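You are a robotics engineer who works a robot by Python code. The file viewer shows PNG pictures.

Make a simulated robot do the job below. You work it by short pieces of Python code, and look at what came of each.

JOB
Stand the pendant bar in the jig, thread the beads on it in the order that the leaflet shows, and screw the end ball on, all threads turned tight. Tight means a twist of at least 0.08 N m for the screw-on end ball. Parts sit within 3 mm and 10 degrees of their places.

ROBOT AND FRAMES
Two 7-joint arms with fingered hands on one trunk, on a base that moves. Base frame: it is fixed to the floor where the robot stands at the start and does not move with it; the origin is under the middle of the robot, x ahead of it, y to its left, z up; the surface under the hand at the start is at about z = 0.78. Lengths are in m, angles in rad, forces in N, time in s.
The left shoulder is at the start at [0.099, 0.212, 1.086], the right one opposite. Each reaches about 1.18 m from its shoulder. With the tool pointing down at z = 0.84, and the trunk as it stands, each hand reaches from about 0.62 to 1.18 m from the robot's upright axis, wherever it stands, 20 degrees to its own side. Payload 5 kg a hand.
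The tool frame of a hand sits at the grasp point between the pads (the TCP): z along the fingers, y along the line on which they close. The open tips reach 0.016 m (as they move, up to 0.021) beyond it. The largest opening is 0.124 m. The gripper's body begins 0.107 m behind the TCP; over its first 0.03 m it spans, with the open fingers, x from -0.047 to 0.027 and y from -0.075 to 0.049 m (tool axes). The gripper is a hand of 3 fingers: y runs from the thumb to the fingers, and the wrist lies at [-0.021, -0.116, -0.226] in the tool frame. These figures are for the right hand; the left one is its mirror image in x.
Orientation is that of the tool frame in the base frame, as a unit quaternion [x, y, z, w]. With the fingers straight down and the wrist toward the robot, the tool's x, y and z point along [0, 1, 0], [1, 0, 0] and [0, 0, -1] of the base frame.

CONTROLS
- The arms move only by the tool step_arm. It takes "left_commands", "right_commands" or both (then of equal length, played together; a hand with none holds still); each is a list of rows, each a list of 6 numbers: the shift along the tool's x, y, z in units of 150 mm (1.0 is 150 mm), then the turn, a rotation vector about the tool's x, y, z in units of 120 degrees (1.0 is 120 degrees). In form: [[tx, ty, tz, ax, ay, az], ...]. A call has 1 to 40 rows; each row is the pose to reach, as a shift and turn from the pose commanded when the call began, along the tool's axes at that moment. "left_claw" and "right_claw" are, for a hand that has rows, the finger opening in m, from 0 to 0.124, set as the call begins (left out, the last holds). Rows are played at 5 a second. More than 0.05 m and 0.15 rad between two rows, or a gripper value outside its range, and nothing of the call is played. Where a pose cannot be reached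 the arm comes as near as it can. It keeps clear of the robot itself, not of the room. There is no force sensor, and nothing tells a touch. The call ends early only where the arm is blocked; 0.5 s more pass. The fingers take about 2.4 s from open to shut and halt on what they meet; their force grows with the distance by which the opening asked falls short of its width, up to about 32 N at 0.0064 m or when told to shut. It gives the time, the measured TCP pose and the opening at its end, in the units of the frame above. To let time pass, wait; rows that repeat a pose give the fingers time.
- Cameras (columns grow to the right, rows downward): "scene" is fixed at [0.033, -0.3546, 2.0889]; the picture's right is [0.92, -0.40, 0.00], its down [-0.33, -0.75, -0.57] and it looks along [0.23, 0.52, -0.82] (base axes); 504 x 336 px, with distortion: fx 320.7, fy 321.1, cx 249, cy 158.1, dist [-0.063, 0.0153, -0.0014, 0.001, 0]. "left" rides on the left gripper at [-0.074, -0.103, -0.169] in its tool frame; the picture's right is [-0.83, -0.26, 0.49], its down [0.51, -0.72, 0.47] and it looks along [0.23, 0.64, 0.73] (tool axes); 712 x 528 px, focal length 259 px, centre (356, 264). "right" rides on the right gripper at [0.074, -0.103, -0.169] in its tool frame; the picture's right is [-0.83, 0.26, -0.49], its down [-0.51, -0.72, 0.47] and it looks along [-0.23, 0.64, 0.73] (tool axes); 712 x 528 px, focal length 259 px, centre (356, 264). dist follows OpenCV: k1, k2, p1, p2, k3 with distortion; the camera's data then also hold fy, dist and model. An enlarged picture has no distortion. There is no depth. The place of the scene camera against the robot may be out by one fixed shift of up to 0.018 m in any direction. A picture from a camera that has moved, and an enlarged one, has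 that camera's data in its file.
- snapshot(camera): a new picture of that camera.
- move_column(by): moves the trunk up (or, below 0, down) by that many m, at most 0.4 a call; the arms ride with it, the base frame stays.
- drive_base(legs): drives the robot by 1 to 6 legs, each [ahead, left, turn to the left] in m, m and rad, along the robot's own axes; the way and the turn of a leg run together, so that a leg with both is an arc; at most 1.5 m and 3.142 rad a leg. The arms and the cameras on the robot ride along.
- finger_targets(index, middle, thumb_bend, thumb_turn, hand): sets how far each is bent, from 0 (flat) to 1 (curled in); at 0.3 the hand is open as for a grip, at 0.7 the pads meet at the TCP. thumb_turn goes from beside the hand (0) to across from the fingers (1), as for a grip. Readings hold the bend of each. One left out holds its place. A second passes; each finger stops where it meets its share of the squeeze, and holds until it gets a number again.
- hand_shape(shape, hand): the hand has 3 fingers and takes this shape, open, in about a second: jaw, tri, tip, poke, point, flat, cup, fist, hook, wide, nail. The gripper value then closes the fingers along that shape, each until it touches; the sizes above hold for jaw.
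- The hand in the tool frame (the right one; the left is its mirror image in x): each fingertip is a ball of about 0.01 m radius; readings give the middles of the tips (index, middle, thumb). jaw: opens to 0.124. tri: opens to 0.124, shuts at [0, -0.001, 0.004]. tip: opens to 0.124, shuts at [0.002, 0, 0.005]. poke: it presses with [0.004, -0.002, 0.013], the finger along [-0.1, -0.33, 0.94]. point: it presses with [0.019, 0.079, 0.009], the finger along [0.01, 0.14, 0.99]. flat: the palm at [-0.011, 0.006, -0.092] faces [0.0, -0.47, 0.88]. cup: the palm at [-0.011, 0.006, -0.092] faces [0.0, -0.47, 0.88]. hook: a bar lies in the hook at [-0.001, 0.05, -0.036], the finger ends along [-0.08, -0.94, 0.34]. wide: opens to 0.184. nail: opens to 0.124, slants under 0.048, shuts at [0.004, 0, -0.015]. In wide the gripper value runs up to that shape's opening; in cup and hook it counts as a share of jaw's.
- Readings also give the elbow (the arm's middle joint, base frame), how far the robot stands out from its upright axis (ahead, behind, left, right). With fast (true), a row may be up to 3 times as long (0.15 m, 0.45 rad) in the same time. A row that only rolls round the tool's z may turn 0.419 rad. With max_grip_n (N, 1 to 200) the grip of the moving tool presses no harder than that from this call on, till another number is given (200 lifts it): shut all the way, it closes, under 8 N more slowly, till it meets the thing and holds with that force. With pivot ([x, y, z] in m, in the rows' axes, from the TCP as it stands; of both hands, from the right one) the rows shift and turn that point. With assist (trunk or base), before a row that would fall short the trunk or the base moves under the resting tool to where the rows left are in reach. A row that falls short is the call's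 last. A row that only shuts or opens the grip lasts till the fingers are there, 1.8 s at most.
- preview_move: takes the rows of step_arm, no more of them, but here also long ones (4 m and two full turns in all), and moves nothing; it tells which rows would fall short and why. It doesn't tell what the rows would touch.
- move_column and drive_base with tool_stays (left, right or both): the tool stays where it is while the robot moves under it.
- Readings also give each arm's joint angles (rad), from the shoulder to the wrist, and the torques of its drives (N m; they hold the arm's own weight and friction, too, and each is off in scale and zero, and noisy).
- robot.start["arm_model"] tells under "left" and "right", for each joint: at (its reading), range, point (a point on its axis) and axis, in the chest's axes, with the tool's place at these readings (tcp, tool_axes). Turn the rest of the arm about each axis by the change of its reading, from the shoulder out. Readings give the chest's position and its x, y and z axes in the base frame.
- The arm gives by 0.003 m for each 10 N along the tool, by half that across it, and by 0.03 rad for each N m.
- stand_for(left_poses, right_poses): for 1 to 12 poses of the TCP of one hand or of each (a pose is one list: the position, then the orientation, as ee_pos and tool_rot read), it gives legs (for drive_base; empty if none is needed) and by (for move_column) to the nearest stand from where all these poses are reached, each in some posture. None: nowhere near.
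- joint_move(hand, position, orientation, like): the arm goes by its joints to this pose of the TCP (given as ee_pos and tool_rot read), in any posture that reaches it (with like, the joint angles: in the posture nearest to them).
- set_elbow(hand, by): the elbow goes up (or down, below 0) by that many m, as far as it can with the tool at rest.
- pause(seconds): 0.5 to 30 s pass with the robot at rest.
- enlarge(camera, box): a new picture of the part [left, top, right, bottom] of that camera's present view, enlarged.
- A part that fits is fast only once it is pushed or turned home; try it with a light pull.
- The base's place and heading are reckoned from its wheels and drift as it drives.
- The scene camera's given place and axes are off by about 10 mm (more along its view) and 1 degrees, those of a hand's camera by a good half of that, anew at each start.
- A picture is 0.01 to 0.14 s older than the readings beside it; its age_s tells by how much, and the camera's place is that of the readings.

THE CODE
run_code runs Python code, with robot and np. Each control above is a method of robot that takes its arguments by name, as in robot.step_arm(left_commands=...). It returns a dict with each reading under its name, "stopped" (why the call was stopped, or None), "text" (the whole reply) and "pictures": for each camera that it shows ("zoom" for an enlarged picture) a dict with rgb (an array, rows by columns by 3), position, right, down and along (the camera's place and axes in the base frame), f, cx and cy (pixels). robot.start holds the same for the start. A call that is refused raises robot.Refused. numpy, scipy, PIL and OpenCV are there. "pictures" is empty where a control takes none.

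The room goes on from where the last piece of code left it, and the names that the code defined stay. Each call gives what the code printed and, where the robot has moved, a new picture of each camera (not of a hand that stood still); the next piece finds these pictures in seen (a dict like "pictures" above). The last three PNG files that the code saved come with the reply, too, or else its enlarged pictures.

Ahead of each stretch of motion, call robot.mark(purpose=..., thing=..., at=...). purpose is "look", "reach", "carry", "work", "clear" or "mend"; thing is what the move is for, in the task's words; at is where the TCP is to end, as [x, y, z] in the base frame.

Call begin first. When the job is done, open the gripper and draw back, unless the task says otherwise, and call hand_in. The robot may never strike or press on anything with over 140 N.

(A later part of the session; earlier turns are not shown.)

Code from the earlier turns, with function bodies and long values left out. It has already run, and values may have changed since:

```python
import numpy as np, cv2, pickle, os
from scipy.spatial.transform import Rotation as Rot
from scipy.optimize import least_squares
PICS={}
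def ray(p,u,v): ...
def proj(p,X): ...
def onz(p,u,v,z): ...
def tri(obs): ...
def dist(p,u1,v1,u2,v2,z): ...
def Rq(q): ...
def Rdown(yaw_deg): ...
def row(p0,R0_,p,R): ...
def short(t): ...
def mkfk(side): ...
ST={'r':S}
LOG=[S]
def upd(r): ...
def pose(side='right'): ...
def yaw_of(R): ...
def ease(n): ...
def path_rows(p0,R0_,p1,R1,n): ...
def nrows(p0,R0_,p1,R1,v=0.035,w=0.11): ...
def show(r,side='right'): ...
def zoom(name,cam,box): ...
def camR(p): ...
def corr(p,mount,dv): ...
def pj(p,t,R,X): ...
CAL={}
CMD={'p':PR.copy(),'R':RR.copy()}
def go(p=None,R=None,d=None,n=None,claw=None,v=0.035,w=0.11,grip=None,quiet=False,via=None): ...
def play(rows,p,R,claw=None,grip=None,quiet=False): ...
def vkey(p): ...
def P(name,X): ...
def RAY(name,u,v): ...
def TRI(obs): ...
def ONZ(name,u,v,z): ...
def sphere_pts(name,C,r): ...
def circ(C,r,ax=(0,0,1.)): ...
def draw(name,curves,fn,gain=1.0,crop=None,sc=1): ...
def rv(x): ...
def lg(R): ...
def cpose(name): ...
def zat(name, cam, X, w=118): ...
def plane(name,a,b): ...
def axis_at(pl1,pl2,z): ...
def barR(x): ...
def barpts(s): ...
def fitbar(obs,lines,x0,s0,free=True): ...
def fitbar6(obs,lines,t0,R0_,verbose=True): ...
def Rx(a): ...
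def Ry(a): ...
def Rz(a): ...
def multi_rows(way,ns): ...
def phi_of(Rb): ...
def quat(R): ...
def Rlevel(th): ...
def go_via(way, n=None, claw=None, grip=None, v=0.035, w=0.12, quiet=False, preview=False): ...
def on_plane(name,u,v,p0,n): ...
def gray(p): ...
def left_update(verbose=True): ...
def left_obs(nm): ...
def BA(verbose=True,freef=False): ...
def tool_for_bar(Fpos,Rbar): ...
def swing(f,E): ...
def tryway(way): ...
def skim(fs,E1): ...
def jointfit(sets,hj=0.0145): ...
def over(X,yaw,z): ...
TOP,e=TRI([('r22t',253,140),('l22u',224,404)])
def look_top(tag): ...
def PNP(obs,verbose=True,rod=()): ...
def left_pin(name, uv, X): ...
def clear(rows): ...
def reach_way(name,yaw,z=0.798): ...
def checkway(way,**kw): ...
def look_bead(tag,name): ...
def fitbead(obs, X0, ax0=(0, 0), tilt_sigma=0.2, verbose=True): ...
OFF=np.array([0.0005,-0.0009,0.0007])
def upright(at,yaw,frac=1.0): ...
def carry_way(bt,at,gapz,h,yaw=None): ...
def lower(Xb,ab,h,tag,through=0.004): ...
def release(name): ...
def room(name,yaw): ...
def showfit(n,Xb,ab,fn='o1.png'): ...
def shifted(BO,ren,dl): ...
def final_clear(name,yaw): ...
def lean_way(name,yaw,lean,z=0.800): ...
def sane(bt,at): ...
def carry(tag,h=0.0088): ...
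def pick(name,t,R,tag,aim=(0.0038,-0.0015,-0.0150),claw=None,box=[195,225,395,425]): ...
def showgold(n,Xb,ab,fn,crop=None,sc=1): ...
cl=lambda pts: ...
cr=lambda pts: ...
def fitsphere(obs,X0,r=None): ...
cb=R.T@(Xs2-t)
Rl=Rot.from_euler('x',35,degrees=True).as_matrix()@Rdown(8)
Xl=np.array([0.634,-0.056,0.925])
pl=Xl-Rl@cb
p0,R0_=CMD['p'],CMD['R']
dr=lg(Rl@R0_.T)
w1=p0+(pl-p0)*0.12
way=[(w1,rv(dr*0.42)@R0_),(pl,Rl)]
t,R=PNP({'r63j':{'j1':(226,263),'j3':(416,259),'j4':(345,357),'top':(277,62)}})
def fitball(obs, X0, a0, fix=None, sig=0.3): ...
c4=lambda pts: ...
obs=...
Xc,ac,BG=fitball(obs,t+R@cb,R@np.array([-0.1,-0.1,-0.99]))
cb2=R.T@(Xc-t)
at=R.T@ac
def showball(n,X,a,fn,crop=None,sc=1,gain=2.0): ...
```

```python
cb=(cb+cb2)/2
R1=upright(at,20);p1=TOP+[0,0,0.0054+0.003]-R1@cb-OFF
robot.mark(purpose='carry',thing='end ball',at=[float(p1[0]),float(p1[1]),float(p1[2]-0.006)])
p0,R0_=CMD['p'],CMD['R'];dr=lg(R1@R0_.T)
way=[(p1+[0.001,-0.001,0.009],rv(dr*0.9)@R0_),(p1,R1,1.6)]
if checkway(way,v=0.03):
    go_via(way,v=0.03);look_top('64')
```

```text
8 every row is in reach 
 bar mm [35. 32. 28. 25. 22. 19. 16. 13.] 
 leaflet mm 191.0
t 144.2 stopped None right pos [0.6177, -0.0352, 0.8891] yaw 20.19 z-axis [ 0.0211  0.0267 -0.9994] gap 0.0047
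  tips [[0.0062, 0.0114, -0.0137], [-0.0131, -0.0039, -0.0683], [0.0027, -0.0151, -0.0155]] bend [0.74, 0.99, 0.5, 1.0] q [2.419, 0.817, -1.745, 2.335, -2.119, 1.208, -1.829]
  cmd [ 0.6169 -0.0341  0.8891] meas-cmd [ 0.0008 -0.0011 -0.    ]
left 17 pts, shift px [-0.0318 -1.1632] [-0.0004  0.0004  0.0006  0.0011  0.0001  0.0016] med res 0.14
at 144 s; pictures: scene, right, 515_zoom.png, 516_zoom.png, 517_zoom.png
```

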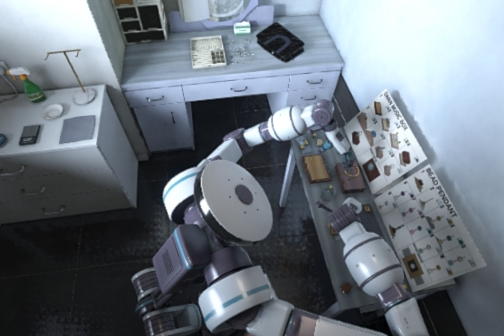

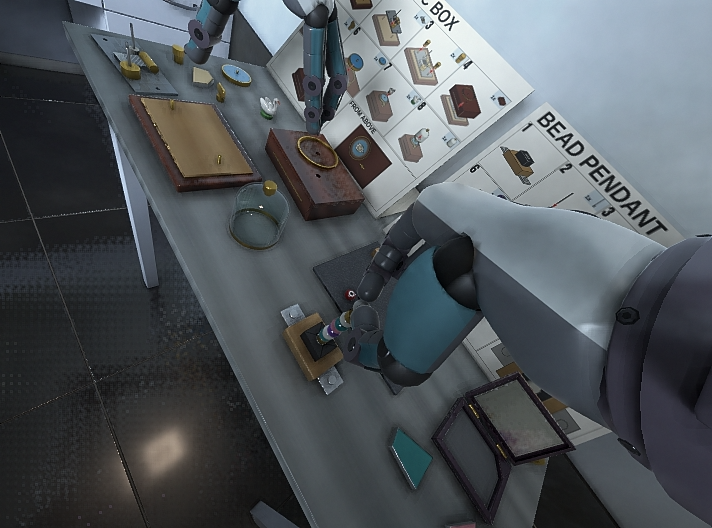

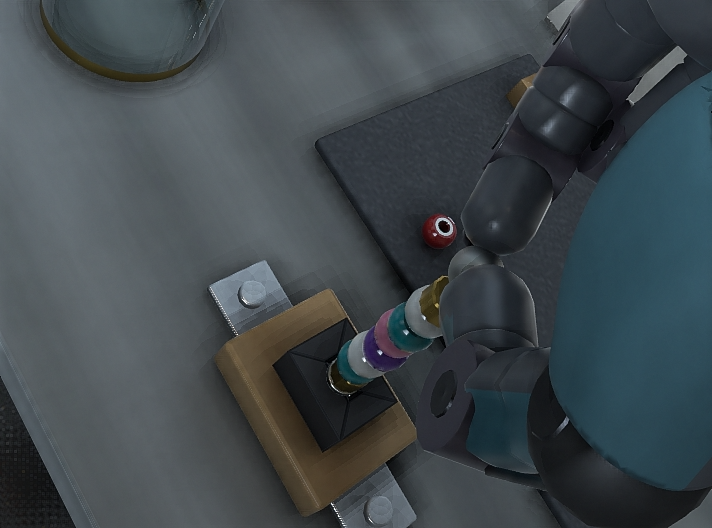

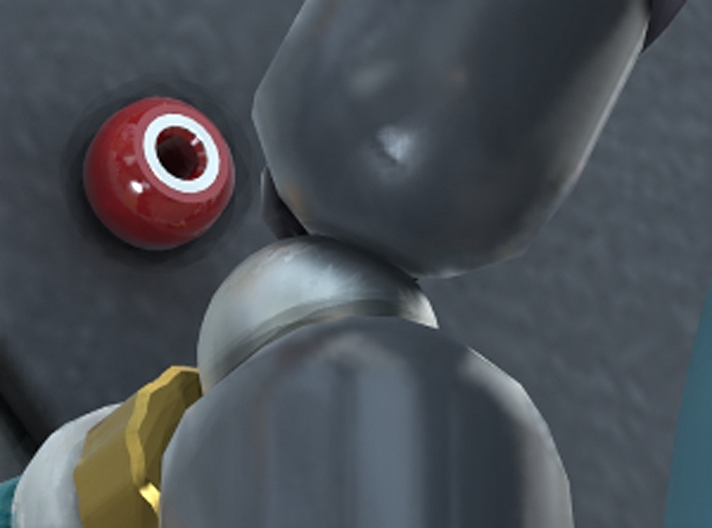

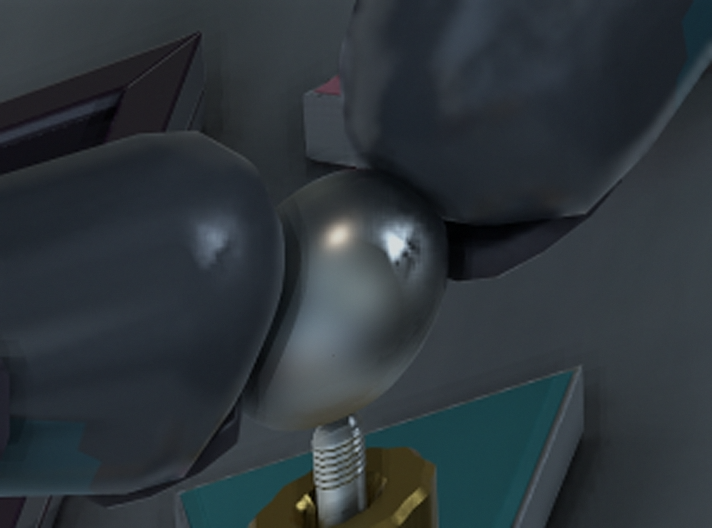

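```python
draw('r64k',[(CAL['X'][k],(0,255,0)) for k in ['j1','j2','j3','j4','red','top','flange']],'a.png',gain=1.8,crop=[250,190,490,470],sc=3)
draw('l64t',[(TOP,(0,255,0))],'o1.png',gain=2.0,crop=[220,150,470,528],sc=2.5)
```

```text
at 144 s; pictures: a.png, o1.png
```

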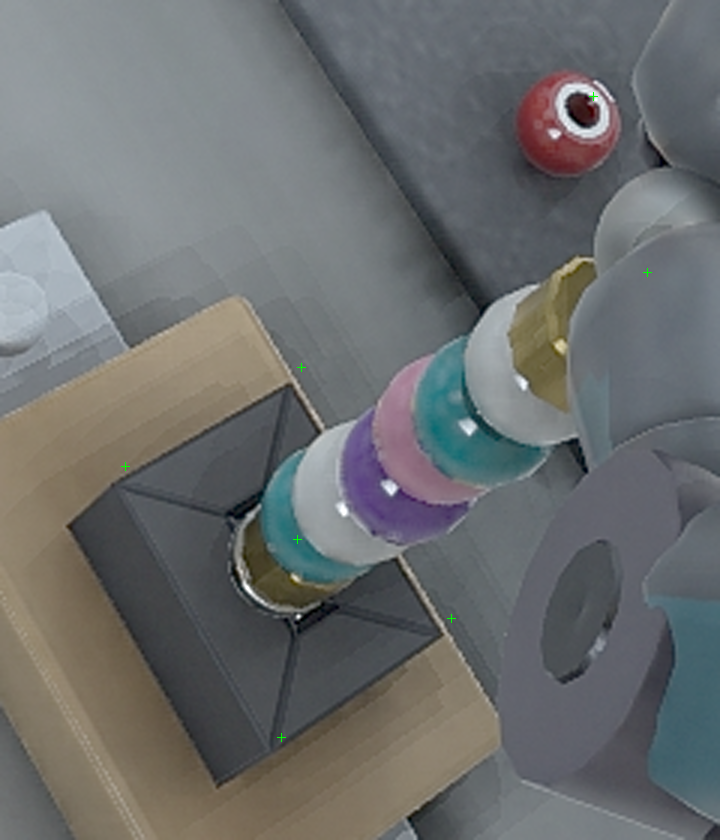

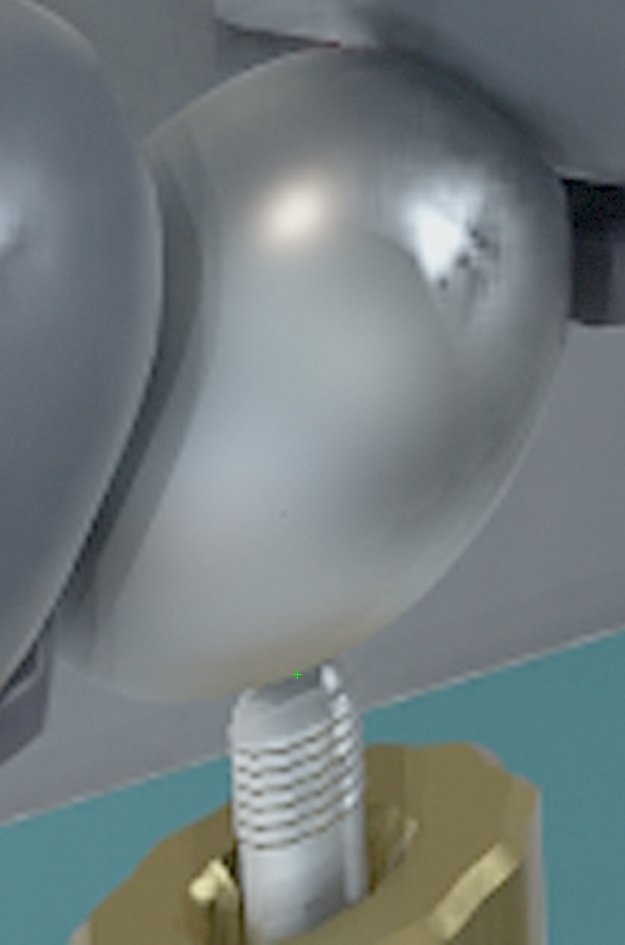

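```python
t,R=PNP({'r64k':{'j1':(288.3,351.7),'j2':(346.3,318),'j3':(397,401.3),'j4':(341,440),'red':(444.3,226.3)}})
left_pin('l64t',(337,422),TOP)
c25=lambda pts:[(220+u/2.5,150+v/2.5) for u,v in pts]
Xh,_=fitsphere([('r64t',[(198,362),(207,315),(239,267),(305,235),(425,295),(439,325),(202,390)]),('l64t',c25([(142,140),(230,82),(330,48),(570,230),(565,330),(530,450),(480,535),(420,600),(100,688),(60,645)]))],t+R@cb,r=0.007)
print('ball-TOP',Xh-TOP,'pred',t+R@cb-TOP,'in tool',R.T@(Xh-t),'axis',R@at)
showball('l64t',Xh,R@at,'o1.png',crop=[220,150,470,528],sc=2.5)
```

```text
pnp ('right', 90) [ 0.0009  0.0004  0.0015  0.0003 -0.0015 -0.0005] res [-0.1 -0.8  0.7 -0.5  0.  -0.1 -0.7  1.1  0.4  0.1] tool-cmd [ 0.0004 -0.0006  0.0006]
left pin px [ 1.8262 -2.3967]
res [ 0.2 -0.3 -0.2  0.3 -0.4 -0.   0.2  0.4  0.1  0.  -0.4 -0.6 -0.1  0.2  0.2  0.3 -1. ]
ball-TOP [0.     0.0003 0.0081] pred [-0.0001  0.0003  0.0083] in tool [ 0.0042 -0.0024 -0.0077] axis [-0.0032  0.0027  1.    ]
at 144 s; pictures: o1.png
```

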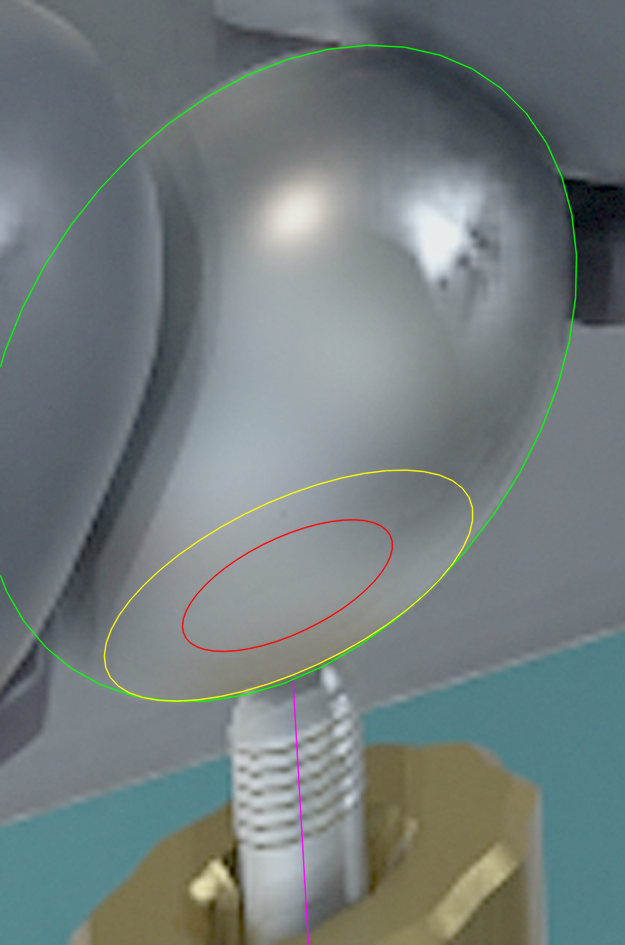

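```python
go(d=[0,-0.0003,-0.0058],n=3)
def look_ball(tag,k=True):
    if k: zoom('r%sk'%tag,'right',[255,225,395,385])
    zoom('r%st'%tag,'right',[339,283,389,320]);zoom('l%st'%tag,'left',[485,42,535,79])
left_update();look_ball('65')
```

```text
t 145.3 stopped None right pos [0.6175, -0.0352, 0.8847] yaw 20.03 z-axis [ 0.0179  0.029  -0.9994] gap 0.0047
  tips [[0.0062, 0.0114, -0.0137], [-0.0131, -0.0039, -0.0683], [0.0027, -0.0151, -0.0155]] bend [0.74, 0.99, 0.5, 1.0] q [2.409, 0.817, -1.749, 2.337, -2.135, 1.206, -1.824]
  cmd [ 0.6169 -0.0344  0.8833] meas-cmd [ 0.0006 -0.0008  0.0014]
left 17 pts, shift px [-0.2378 -0.5928] [-0.0002  0.0007  0.0009  0.0009  0.0002  0.0009] med res 0.28
at 145 s; pictures: scene, right, 521_zoom.png, 522_zoom.png, 523_zoom.png
```

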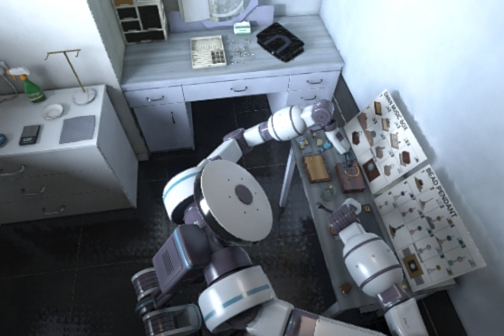

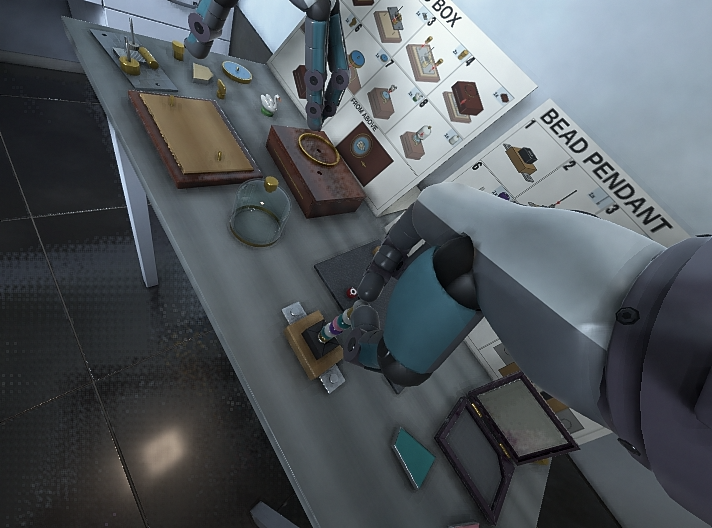

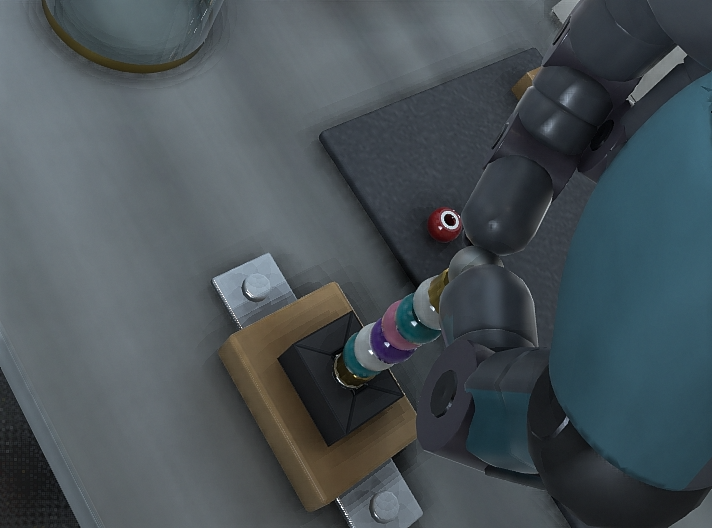

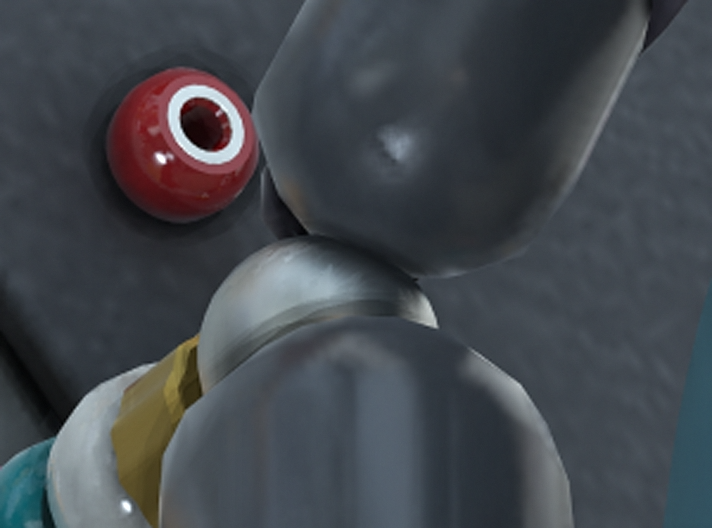

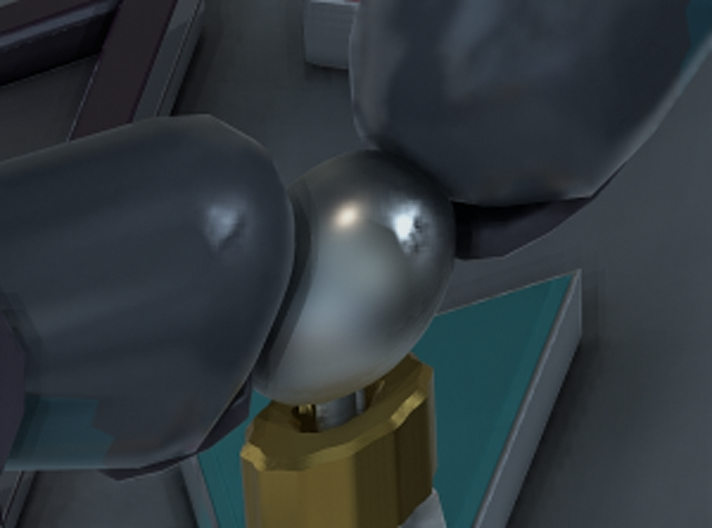

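```python
t,R=PNP({'r65k':{'j1':(293,345),'j2':(351.5,311),'j3':(402.5,395),'j4':(346,434.5),'red':(450,220)}})
# keep the left camera's pin: carry the rotation found on the last picture
def repin(name,ref='l64t'):
    # align by the static background (teal tile corner etc.) through template matching against the reference zoom
    a,b=PICS[ref],PICS[name]
    X=ONZ(ref,581,367,0.789)
    u0,v0=P(name,X);g0=cv2.GaussianBlur(gray(a),(0,0),1.5).astype(np.float32);g1=cv2.GaussianBlur(gray(b),(0,0),1.5).astype(np.float32)
    h=26;s=24;T=g0[367-h:367+h+1,581-h:581+h+1];u,v=int(round(u0)),int(round(v0))
    c=cv2.matchTemplate(g1[v-h-s:v+h+s+1,u-h-s:u+h+s+1],T,cv2.TM_CCOEFF_NORMED);j,i=np.unravel_index(c.argmax(),c.shape)
    print('match %.2f'%c.max(),end=' ')
    if c.max()>0.85: left_pin(name,(u+i-s,v+j-s),X)
repin('l65t')
Xh2,_=fitsphere([('r65t',[(198,362),(207,315),(239,267),(305,235),(425,295),(439,325),(202,390)]),('l65t',[(286,186),(320,162),(365,149),(456,225),(450,275),(430,322),(410,352),(270,398),(253,383)])],t+R@cb,r=0.007)
print('ball-TOP',Xh2-TOP,'pred',t+R@cb-TOP,'in tool',R.T@(Xh2-t),'axis',R@at)
showball('l65t',Xh2,R@at,'o1.png',crop=[220,130,470,508],sc=2.5)
```

```text
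pnp ('right', 91) [-0.0002 -0.0003  0.0012 -0.0001 -0.0006 -0.0005] res [-0.4 -0.9  0.6 -0.4  0.3  0.4 -0.4  1.1  0.1 -0.3] tool-cmd [ 0.0005 -0.0008  0.001 ]
match 0.99 left pin px [ 0.2464 -2.1269]
res [ 0.  -0.3 -0.1  0.4 -0.3  0.  -0.1  0.   0.1 -0.2 -0.1 -0.3 -0.   0.6  0.2 -0.7]
ball-TOP [-0.0002 -0.0002  0.0031] pred [-0.     -0.0002  0.0029] in tool [ 0.0043 -0.0027 -0.0081] axis [-0.0032  0.0039  1.    ]
at 145 s; pictures: o1.png
```

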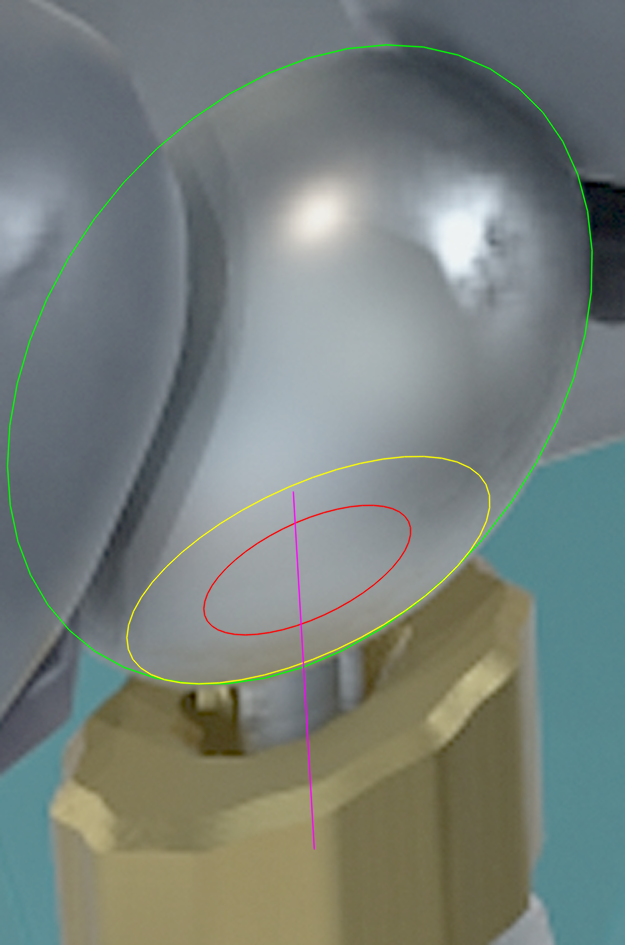

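```python
def yaw_of(R): return np.degrees(np.arctan2(R[1,1],R[0,1]))
def turn_rows(dyaw,c,dX=(0,0,0),n=None,w=0.14,early=False):
    p0,R0_=CMD['p'],CMD['R'];Xc=p0+R0_@c
    if n is None: n=int(np.ceil(abs(np.radians(dyaw))/w*1.08))
    s=np.arange(1,n+1)/n;s=0.85*s+0.15*(3*s**2-2*s**3);rows=[]
    for x in s:
        R=Rz(dyaw*x)@R0_;f=min(1,x*3) if early else x;p=Xc+np.array(dX)*f-R@c;rows.append(row(p0,R0_,p,R))
    return rows,p,R
cb=np.array([0.0042,-0.0025,-0.0080])
rows,p_,R_=turn_rows(-70,cb,(0,0,-0.0015),early=True)
print(len(rows),short(robot.preview_move(right_commands=rows)['text']))
rows2,_,_=turn_rows(-190,cb,(0,0,-0.0015),early=True);print(len(rows2),short(robot.preview_move(right_commands=rows2)['text']),clear(rows2)[:,1].round())
robot.mark(purpose='work',thing='screw the end ball on',at=[float(x) for x in p_])
play(rows,p_,R_)
left_update();look_ball('66')
```

```text
10 every row is in reach
26 right hand would fall short: row 25, 26 (row 25: joint 7 at its end (1 is at the shoulder); short by 0.001 m and 2.251 rad; another posture of the arm reaches the last pose; with assist the robot looks for a place from which the rows are in reach) [209. 206. 203. 201. 200. 199. 199. 200. 201. 203. 207. 211. 216. 222. 228. 234. 239. 239. 234. 230. 225. 221. 217. 214. 212. 209.]
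t 147.8 stopped None right pos [0.6127, -0.0363, 0.8828] yaw -50.36 z-axis [ 0.0381 -0.0054 -0.9993] gap 0.0052
  tips [[0.0062, 0.0114, -0.0137], [-0.0131, -0.0039, -0.0683], [0.0027, -0.0151, -0.0155]] bend [0.74, 0.99, 0.5, 1.0] q [2.574, 0.431, -1.915, 2.194, -1.77, 1.791, -0.559]
  cmd [ 0.6117 -0.0362  0.8818] meas-cmd [ 0.001  -0.0001  0.001 ]
left 17 pts, shift px [-0.0075  0.482 ] [-0.0003  0.0003  0.0007  0.0002  0.0005  0.0013] med res 0.18
at 148 s; pictures: scene, right, 529_zoom.png, 530_zoom.png, 531_zoom.png
```

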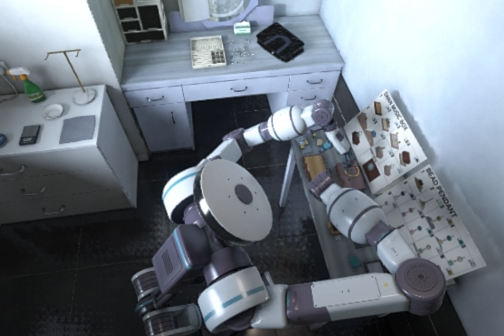

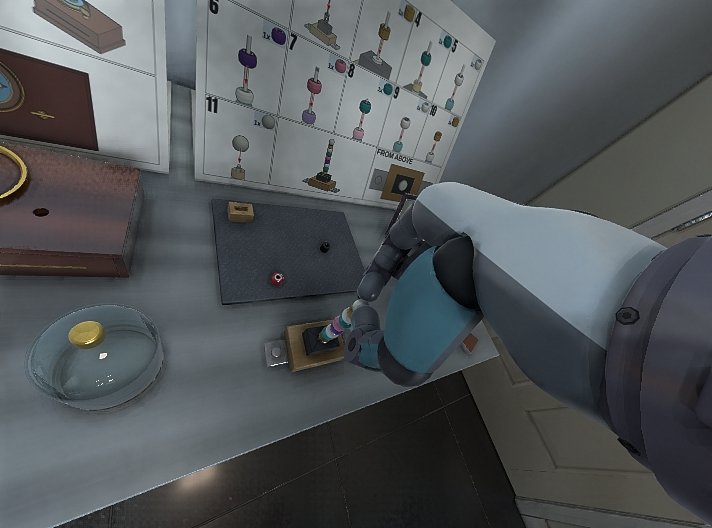

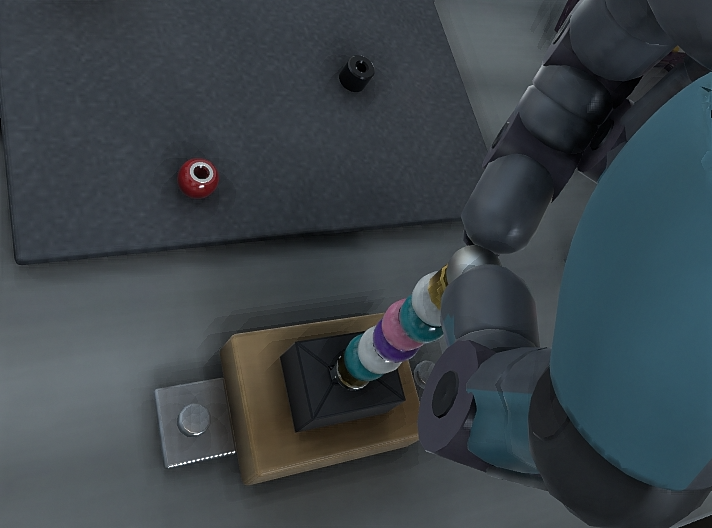

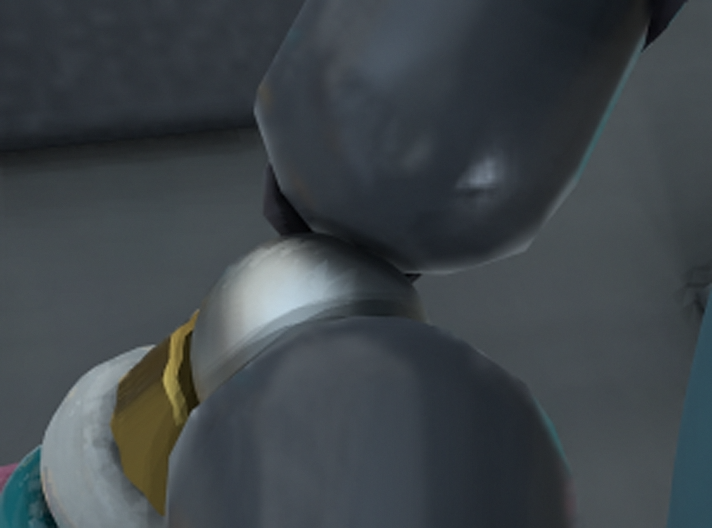

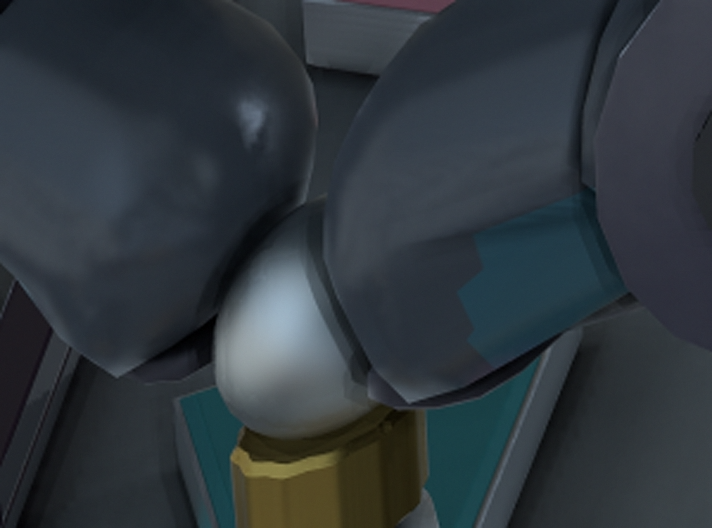

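```python
t,R=PNP({'r66k':{'j2':(296,342),'j1':(310,418),'j4':(405,400),'red':(202,172),'black':(361,67)}})
draw('r66k',[(CAL['X'][k],(0,255,0)) for k in ['j1','j2','j3','j4','red','top','flange']],'a.png',gain=1.8,crop=[260,230,500,450],sc=3)
print(P('l66t',ONZ('l64t',304,94,0.789)),P('l65t',ONZ('l64t',304,94,0.789)))
Xh3,_=fitsphere([('r66t',[(190,365),(198,315),(232,265),(300,234),(415,295),(427,320),(196,398)]),('l66t',[(215,345),(222,295),(250,245),(300,205),(228,408),(262,434),(300,438)])],t+R@cb,r=0.007)
print('ball-TOP',Xh3-TOP,'pred',t+R@cb-TOP,'in tool',R.T@(Xh3-t),'axis',R@at)
showball('l66t',Xh3,R@at,'o1.png',crop=[190,150,470,528],sc=2.5)
```

```text
pnp ('right', 92) [ 0.0005  0.0008  0.0018  0.     -0.0008  0.0015] res [-0.4 -0.5  2.1  1.2 -0.3 -0.3 -1.3 -0.4  0.2 -0.4] tool-cmd [ 0.0003 -0.0013  0.001 ]
[305.0627  -1.0983] [303.0372  -1.6837]
res [-0.3 -1.  -1.3 -0.8 -1.  -0.5  0.2  0.8  2.   2.2  0.9  1.2  0.6 -0.1]
ball-TOP [ 0.0003 -0.0009  0.0005] pred [-0.0002 -0.0008  0.0015] in tool [ 0.0045 -0.0021 -0.007 ] axis [-0.0051 -0.001   1.    ]
at 148 s; pictures: a.png, o1.png
```

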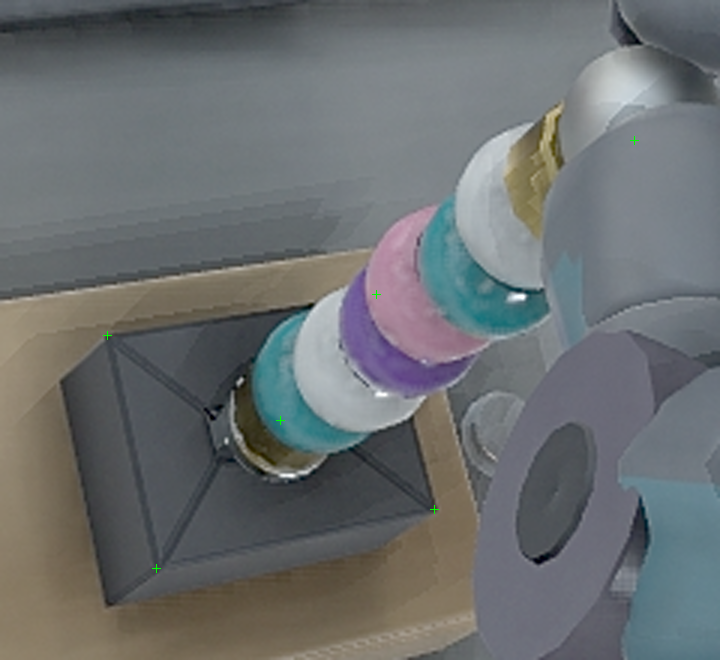

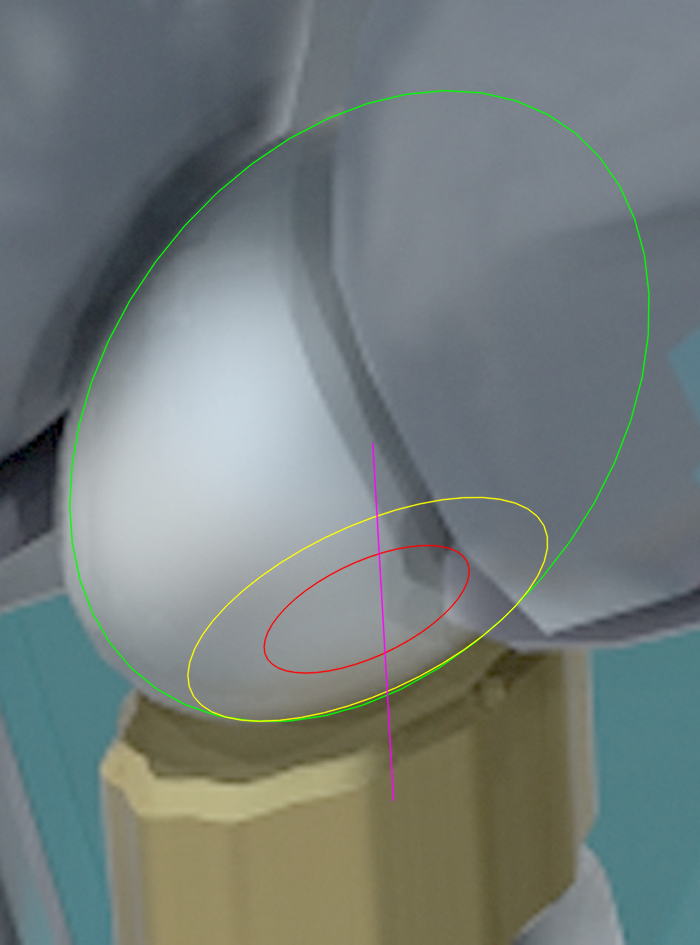

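```python
repin('l60t')
for n in ['l60t','l65t','l66t']:
    print(n,P(n,TOP),P(n,TOP-[0,0,0.005]))
G=np.array([TOP[0],TOP[1],TOP[2]-0.0053])
Xg,ag=fitbead([('l60t',0.0057,0.0003,[(240,368),(258,384),(310,386),(365,368),(415,330),(434,288),(405,267),(255,335)]),('l60t',0,0,[(337,319)])],G,tilt_sigma=0.05)
print(Xg-TOP,ag)
for dy in (-90,-100,-110):
    rows2,_,_=turn_rows(dy,cb,(0,0,-0.001),early=True);pv=robot.preview_move(right_commands=rows2);print(len(rows2),short(pv['text']))
for j in robot.start['arm_model']['right']['joints'] if 'joints' in robot.start['arm_model']['right'] else []: print(j['range'])
for r in LOG[-4:]: print(r['right_joint torques'])
```

```text
match 0.45 l60t [338.9251 241.5675] [343.1463 314.2029]
l65t [337.1254 326.4543] [341.3856 398.9934]
l66t [338.9251 326.9675] [343.1463 399.6029]
res [ 0.8 -0.4  0.1  0.8 -0.  -0.3 -0.1 -0.7 -0.1  1.7]
[0.0009 0.013  0.0019] [-0.0059  0.0169  0.9998]
13 every row is in reach
14 every row is in reach
15 every row is in reach
[28.52, 0.75, 15.03, 0.02, -0.95, -1.71, -0.09]
[32.87, -1.3, 14.38, -2.08, -1.21, -0.84, 0.0]
[32.19, -0.78, 14.59, -1.91, -1.33, -0.82, -0.02]
[35.78, 1.53, 13.16, -3.13, -0.98, 0.64, -0.02]
at 148 s; pictures: scene
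```

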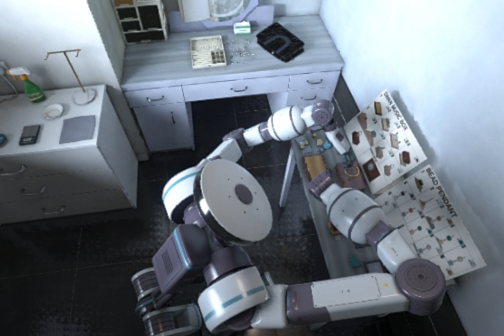

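```python
rows,p_,R_=turn_rows(-100,cb,(-0.0004,0.0004,-0.0007),early=True)
play(rows,p_,R_)
left_update();look_ball('67');print(ST['r']['right_joint torques'])
```

```text
t 151.2 stopped None right pos [0.6087, -0.0298, 0.8819] yaw -150.03 z-axis [-0.0096 -0.0406 -0.9991] gap 0.0044
  tips [[0.0062, 0.0114, -0.0137], [-0.0134, -0.0034, -0.0649], [0.0027, -0.0151, -0.0155]] bend [0.75, 0.97, 0.5, 1.0] q [2.587, 0.316, -2.032, 1.709, -0.815, 1.745, 0.691]
  cmd [ 0.6082 -0.029   0.8811] meas-cmd [ 0.0005 -0.0008  0.0008]
left 17 pts, shift px [-1.0351  0.2728] [-0.0003  0.0008  0.0004 -0.0007  0.0009  0.001 ] med res 0.27
[39.67, 2.59, 12.81, -4.46, 0.09, 0.5, -0.08]
at 151 s; pictures: scene, right, 539_zoom.png, 540_zoom.png, 541_zoom.png
```

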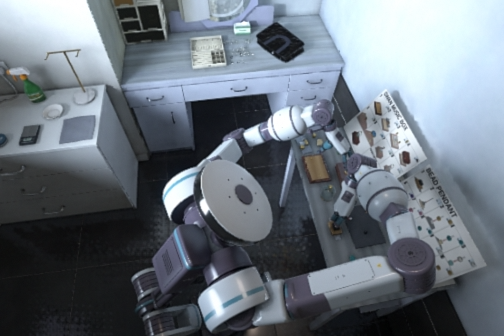

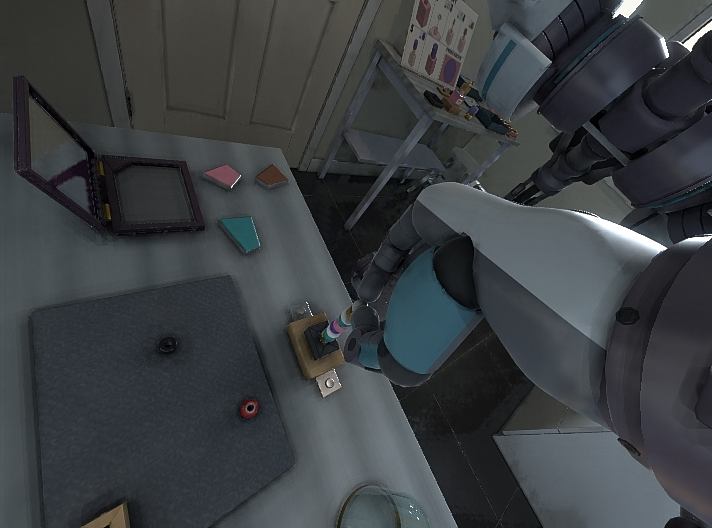

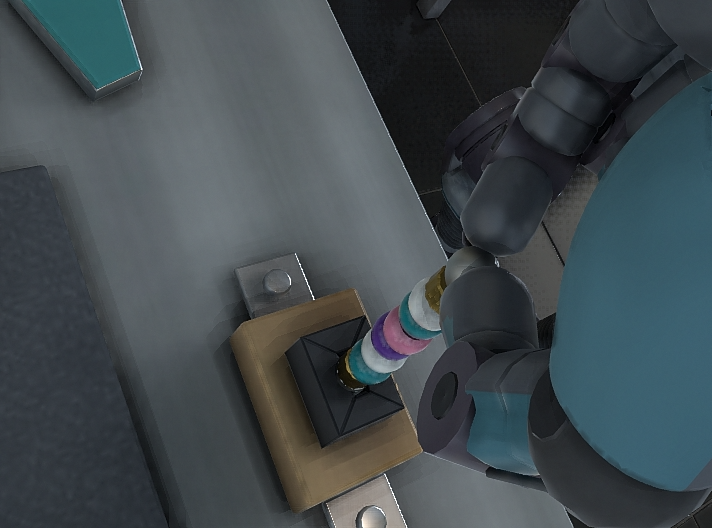

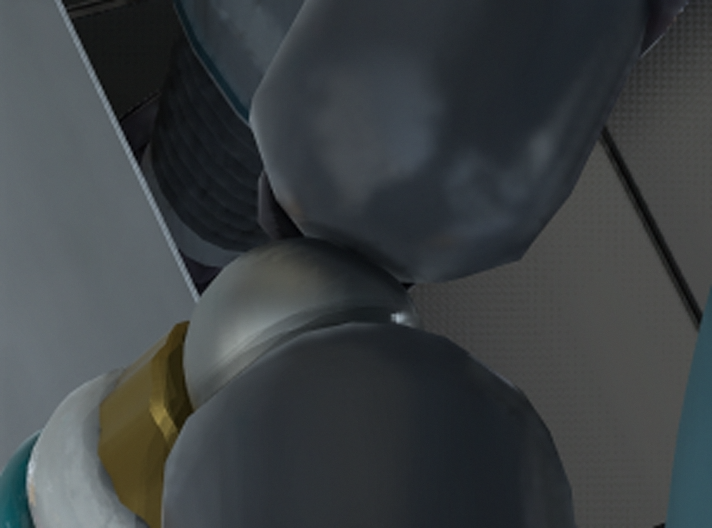

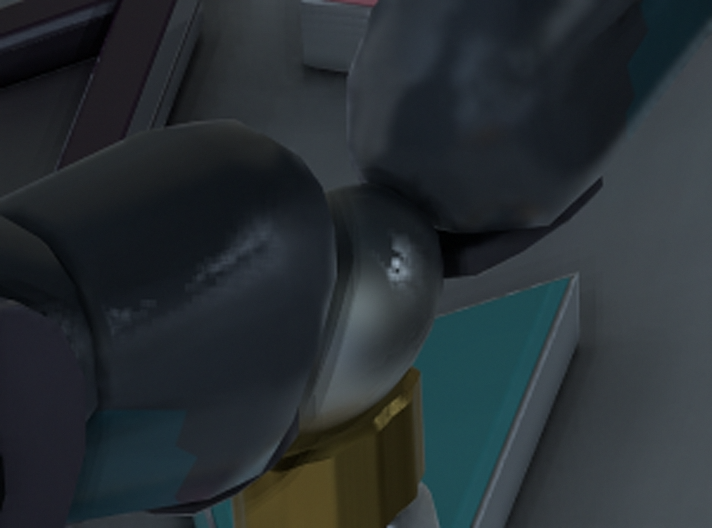

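```python
zoom('r67w','right',[150,230,370,430])
draw('r67w',[(CAL['X'][k],(0,255,0)) for k in ['j1','j2','j3','j4','red','black','tile1','tile2']],'a.png',gain=2.0)
draw('r67k',[(CAL['X'][k],(0,255,0)) for k in ['j1','j2','j3','j4','red','top','flange']],'o1.png',gain=2.2,crop=[260,230,500,460],sc=3)
print(CMD['p']+CMD['R']@cb-TOP)
```

```text
[-0.0009  0.001  -0.0002]
at 151 s; pictures: a.png, o1.png
```

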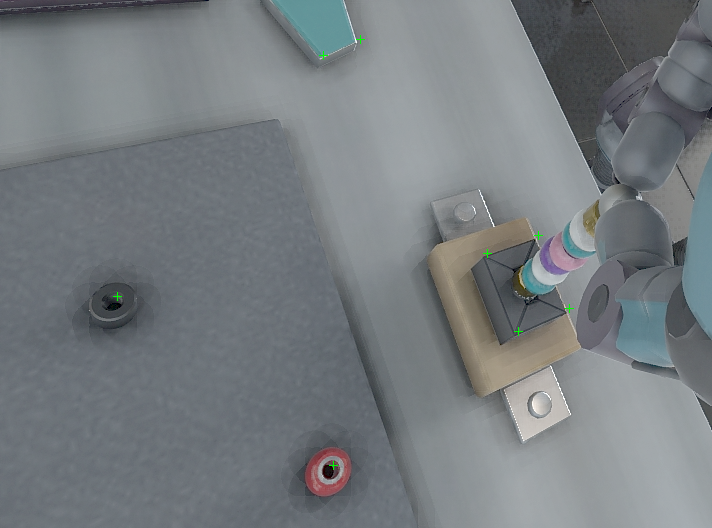

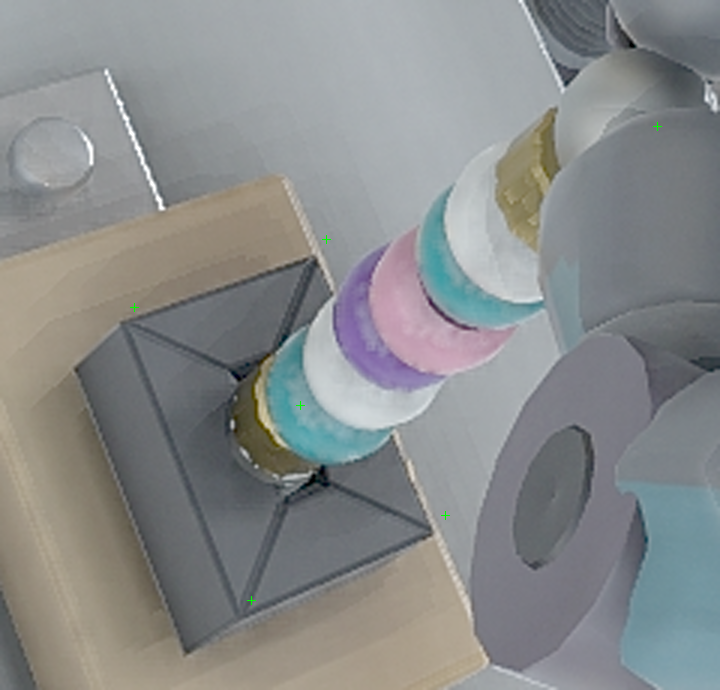

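```python
c3=lambda u,v:(260+u/3,230+v/3)
t,R=PNP({'r67k':{'j3':c3(123,322),'j4':c3(315,258),'j1':c3(432,536),'j2':c3(242,617)},'r67w':{'red':(330,470),'black':(114,301)}})
repin('l67t')
Xh4,_=fitsphere([('r67t',[(183,365),(190,322),(222,272),(295,238),(408,298),(420,325),(191,405)]),('l67t',[(328,190),(362,183),(442,255),(439,305),(420,352),(402,380)])],t+R@cb,r=0.007)
print('ball-TOP',Xh4-TOP,'pred',t+R@cb-TOP,'in tool',R.T@(Xh4-t),'axis',R@at)
showball('l67t',Xh4,R@at,'o1.png',crop=[190,150,470,528],sc=2.5)
```

```text
pnp ('right', 93) [-0.0009 -0.0005  0.0015 -0.0002  0.0013  0.0011] res [ 0.2  0.7  0.2 -0.8  0.6 -1.1 -0.7  0.2 -0.1  0.3 -0.   0.3] tool-cmd [ 0.0004 -0.0016  0.0016]
match 0.95 left pin px [0.464  0.6807]
res [-0.4 -0.3  0.   0.8 -0.3 -0.6 -0.8 -0.3 -0.2 -0.6 -0.4 -0.1  0.5]
ball-TOP [ 0.0003 -0.0009  0.0007] pred [-0.0005 -0.0006  0.0014] in tool [ 0.0049 -0.003  -0.0074] axis [-0.0007  0.0045  1.    ]
at 151 s; pictures: o1.png
```

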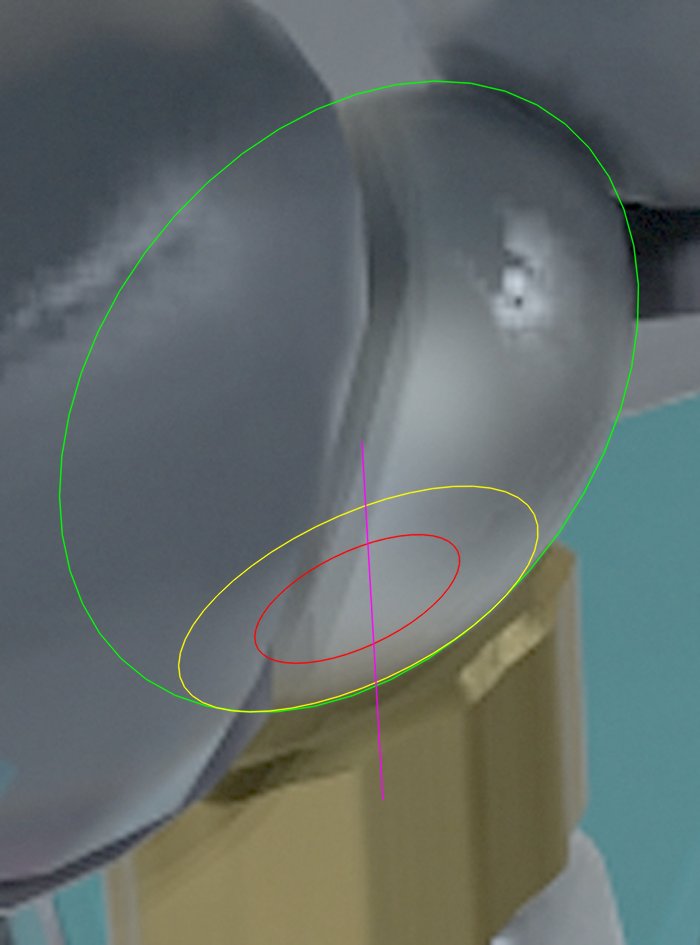

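```python
def stroke_rows(yaw1,Xc1,c,w=0.28,hold=True):
    # optional grip row, one short row that settles the axis, then pure rolls about the pivot c
    p0,R0_=CMD['p'],CMD['R'];X0=p0+R0_@c;y0=CMD.get('yaw',yaw_of(R0_));dy=yaw1-y0;sg=np.sign(dy)
    first=min(6.0,abs(dy));rest=abs(dy)-first
    n=int(np.ceil(np.radians(rest)/w*1.1));s=np.arange(1,n+1)/max(n,1);s=0.75*s+0.25*(3*s**2-2*s**3)
    ys=[y0+sg*first]+list(y0+sg*(first+rest*s));rows=[[0.0]*6] if hold else [];prev=np.zeros(3)
    for y in ys:
        v=lg(R0_.T@Rdown(y));alt=v-2*np.pi*v/np.linalg.norm(v)
        v=v if np.linalg.norm(v-prev)<np.linalg.norm(alt-prev) else alt;prev=v
        rows.append([float(x) for x in np.r_[R0_.T@(Xc1-X0)/0.15,v/np.radians(120)]])
    R1=Rdown(yaw1);return rows,Xc1-R1@c,R1
def stroke(yaw1,Xc1,c,w=0.28,hold=True,claw=None,grip=None):
    rows,p1,R1=stroke_rows(yaw1,Xc1,c,w,hold);kw={}
    pv=robot.preview_move(right_commands=rows,pivot=[float(x) for x in c])
    if 'would fall short' in pv['text']: print(short(pv['text']));return
    if claw is not None: kw['right_claw']=claw
    if grip is not None: kw['max_grip_n']=grip
    r=upd(robot.step_arm(right_commands=rows,pivot=[float(x) for x in c],**kw))
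    CMD['p']=p1;CMD['R']=R1;CMD['yaw']=yaw1;r['cmd']=(p1.copy(),R1.copy());show(r)
    print('  rows',len(rows),'cmd',p1,'meas-cmd',np.array(r['right_ee_pos'])-p1,'torques',r['right_joint torques'])
    if r['stopped']: print('!!! STOPPED',r['text'][:600])
    return r
CMD['yaw']=-150.0
XC=TOP+np.array([-0.0004,0.0005,0.0001])
rows,p1,R1=stroke_rows(45,XC,cb);print(np.round(rows,3));print(short(robot.preview_move(right_commands=rows,pivot=[float(x) for x in cb])['text']))
```

```text
[[ 0.     0.     0.     0.     0.     0.   ]
 [ 0.004 -0.001 -0.002  0.013 -0.01  -0.05 ]
 [ 0.004 -0.001 -0.002  0.014 -0.009 -0.147]
 [ 0.004 -0.001 -0.002  0.015 -0.007 -0.257]
 [ 0.004 -0.001 -0.002  0.016 -0.005 -0.376]
 [ 0.004 -0.001 -0.002  0.017 -0.003 -0.502]
 [ 0.004 -0.001 -0.002  0.018 -0.001 -0.634]
 [ 0.004 -0.001 -0.002  0.018  0.002 -0.769]
 [ 0.004 -0.001 -0.002  0.019  0.005 -0.906]
 [ 0.004 -0.001 -0.002  0.019  0.008 -1.041]
 [ 0.004 -0.001 -0.002  0.018  0.011 -1.173]
 [ 0.004 -0.001 -0.002  0.018  0.014 -1.299]
 [ 0.004 -0.001 -0.002  0.017  0.017 -1.418]
 [ 0.004 -0.001 -0.002  0.016  0.021 -1.527]
 [ 0.004 -0.001 -0.002  0.015  0.024 -1.625]]
every row is in reach
at 151 s; pictures: scene
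```

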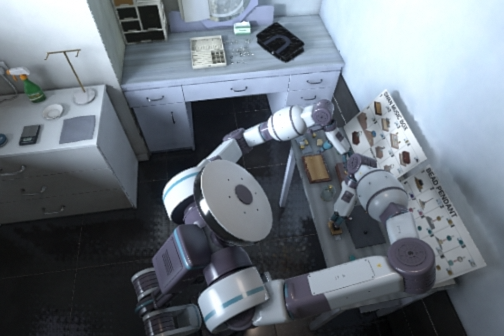

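```python
robot.mark(purpose='work',thing='screw the end ball on (regrip)',at=[float(x) for x in p1])
r=stroke(45,XC,cb,claw=0.018)
left_update();look_ball('68')
```

```text
t 155.7 stopped None right pos [0.618, -0.0342, 0.8822] yaw 45.08 z-axis [ 0.0045  0.0003 -1.    ] gap 0.018
  tips [[0.0046, 0.0191, -0.0139], [-0.0135, -0.0053, -0.0572], [0.0029, -0.0207, -0.0155]] bend [0.72, 0.93, 0.5, 1.0] q [2.601, 0.831, -1.981, 2.258, -1.895, 0.81, -2.34]
  rows 15 cmd [ 0.6178 -0.0328  0.8815] meas-cmd [ 0.0002 -0.0014  0.0007] torques [32.34, -4.14, 15.12, -2.98, -0.68, -1.39, -0.05]
left 17 pts, shift px [-0.8746 -0.3854] [-0.0004  0.0006  0.001   0.0013  0.0001  0.0011] med res 0.18
at 156 s; pictures: scene, right, 549_zoom.png, 550_zoom.png, 551_zoom.png
```

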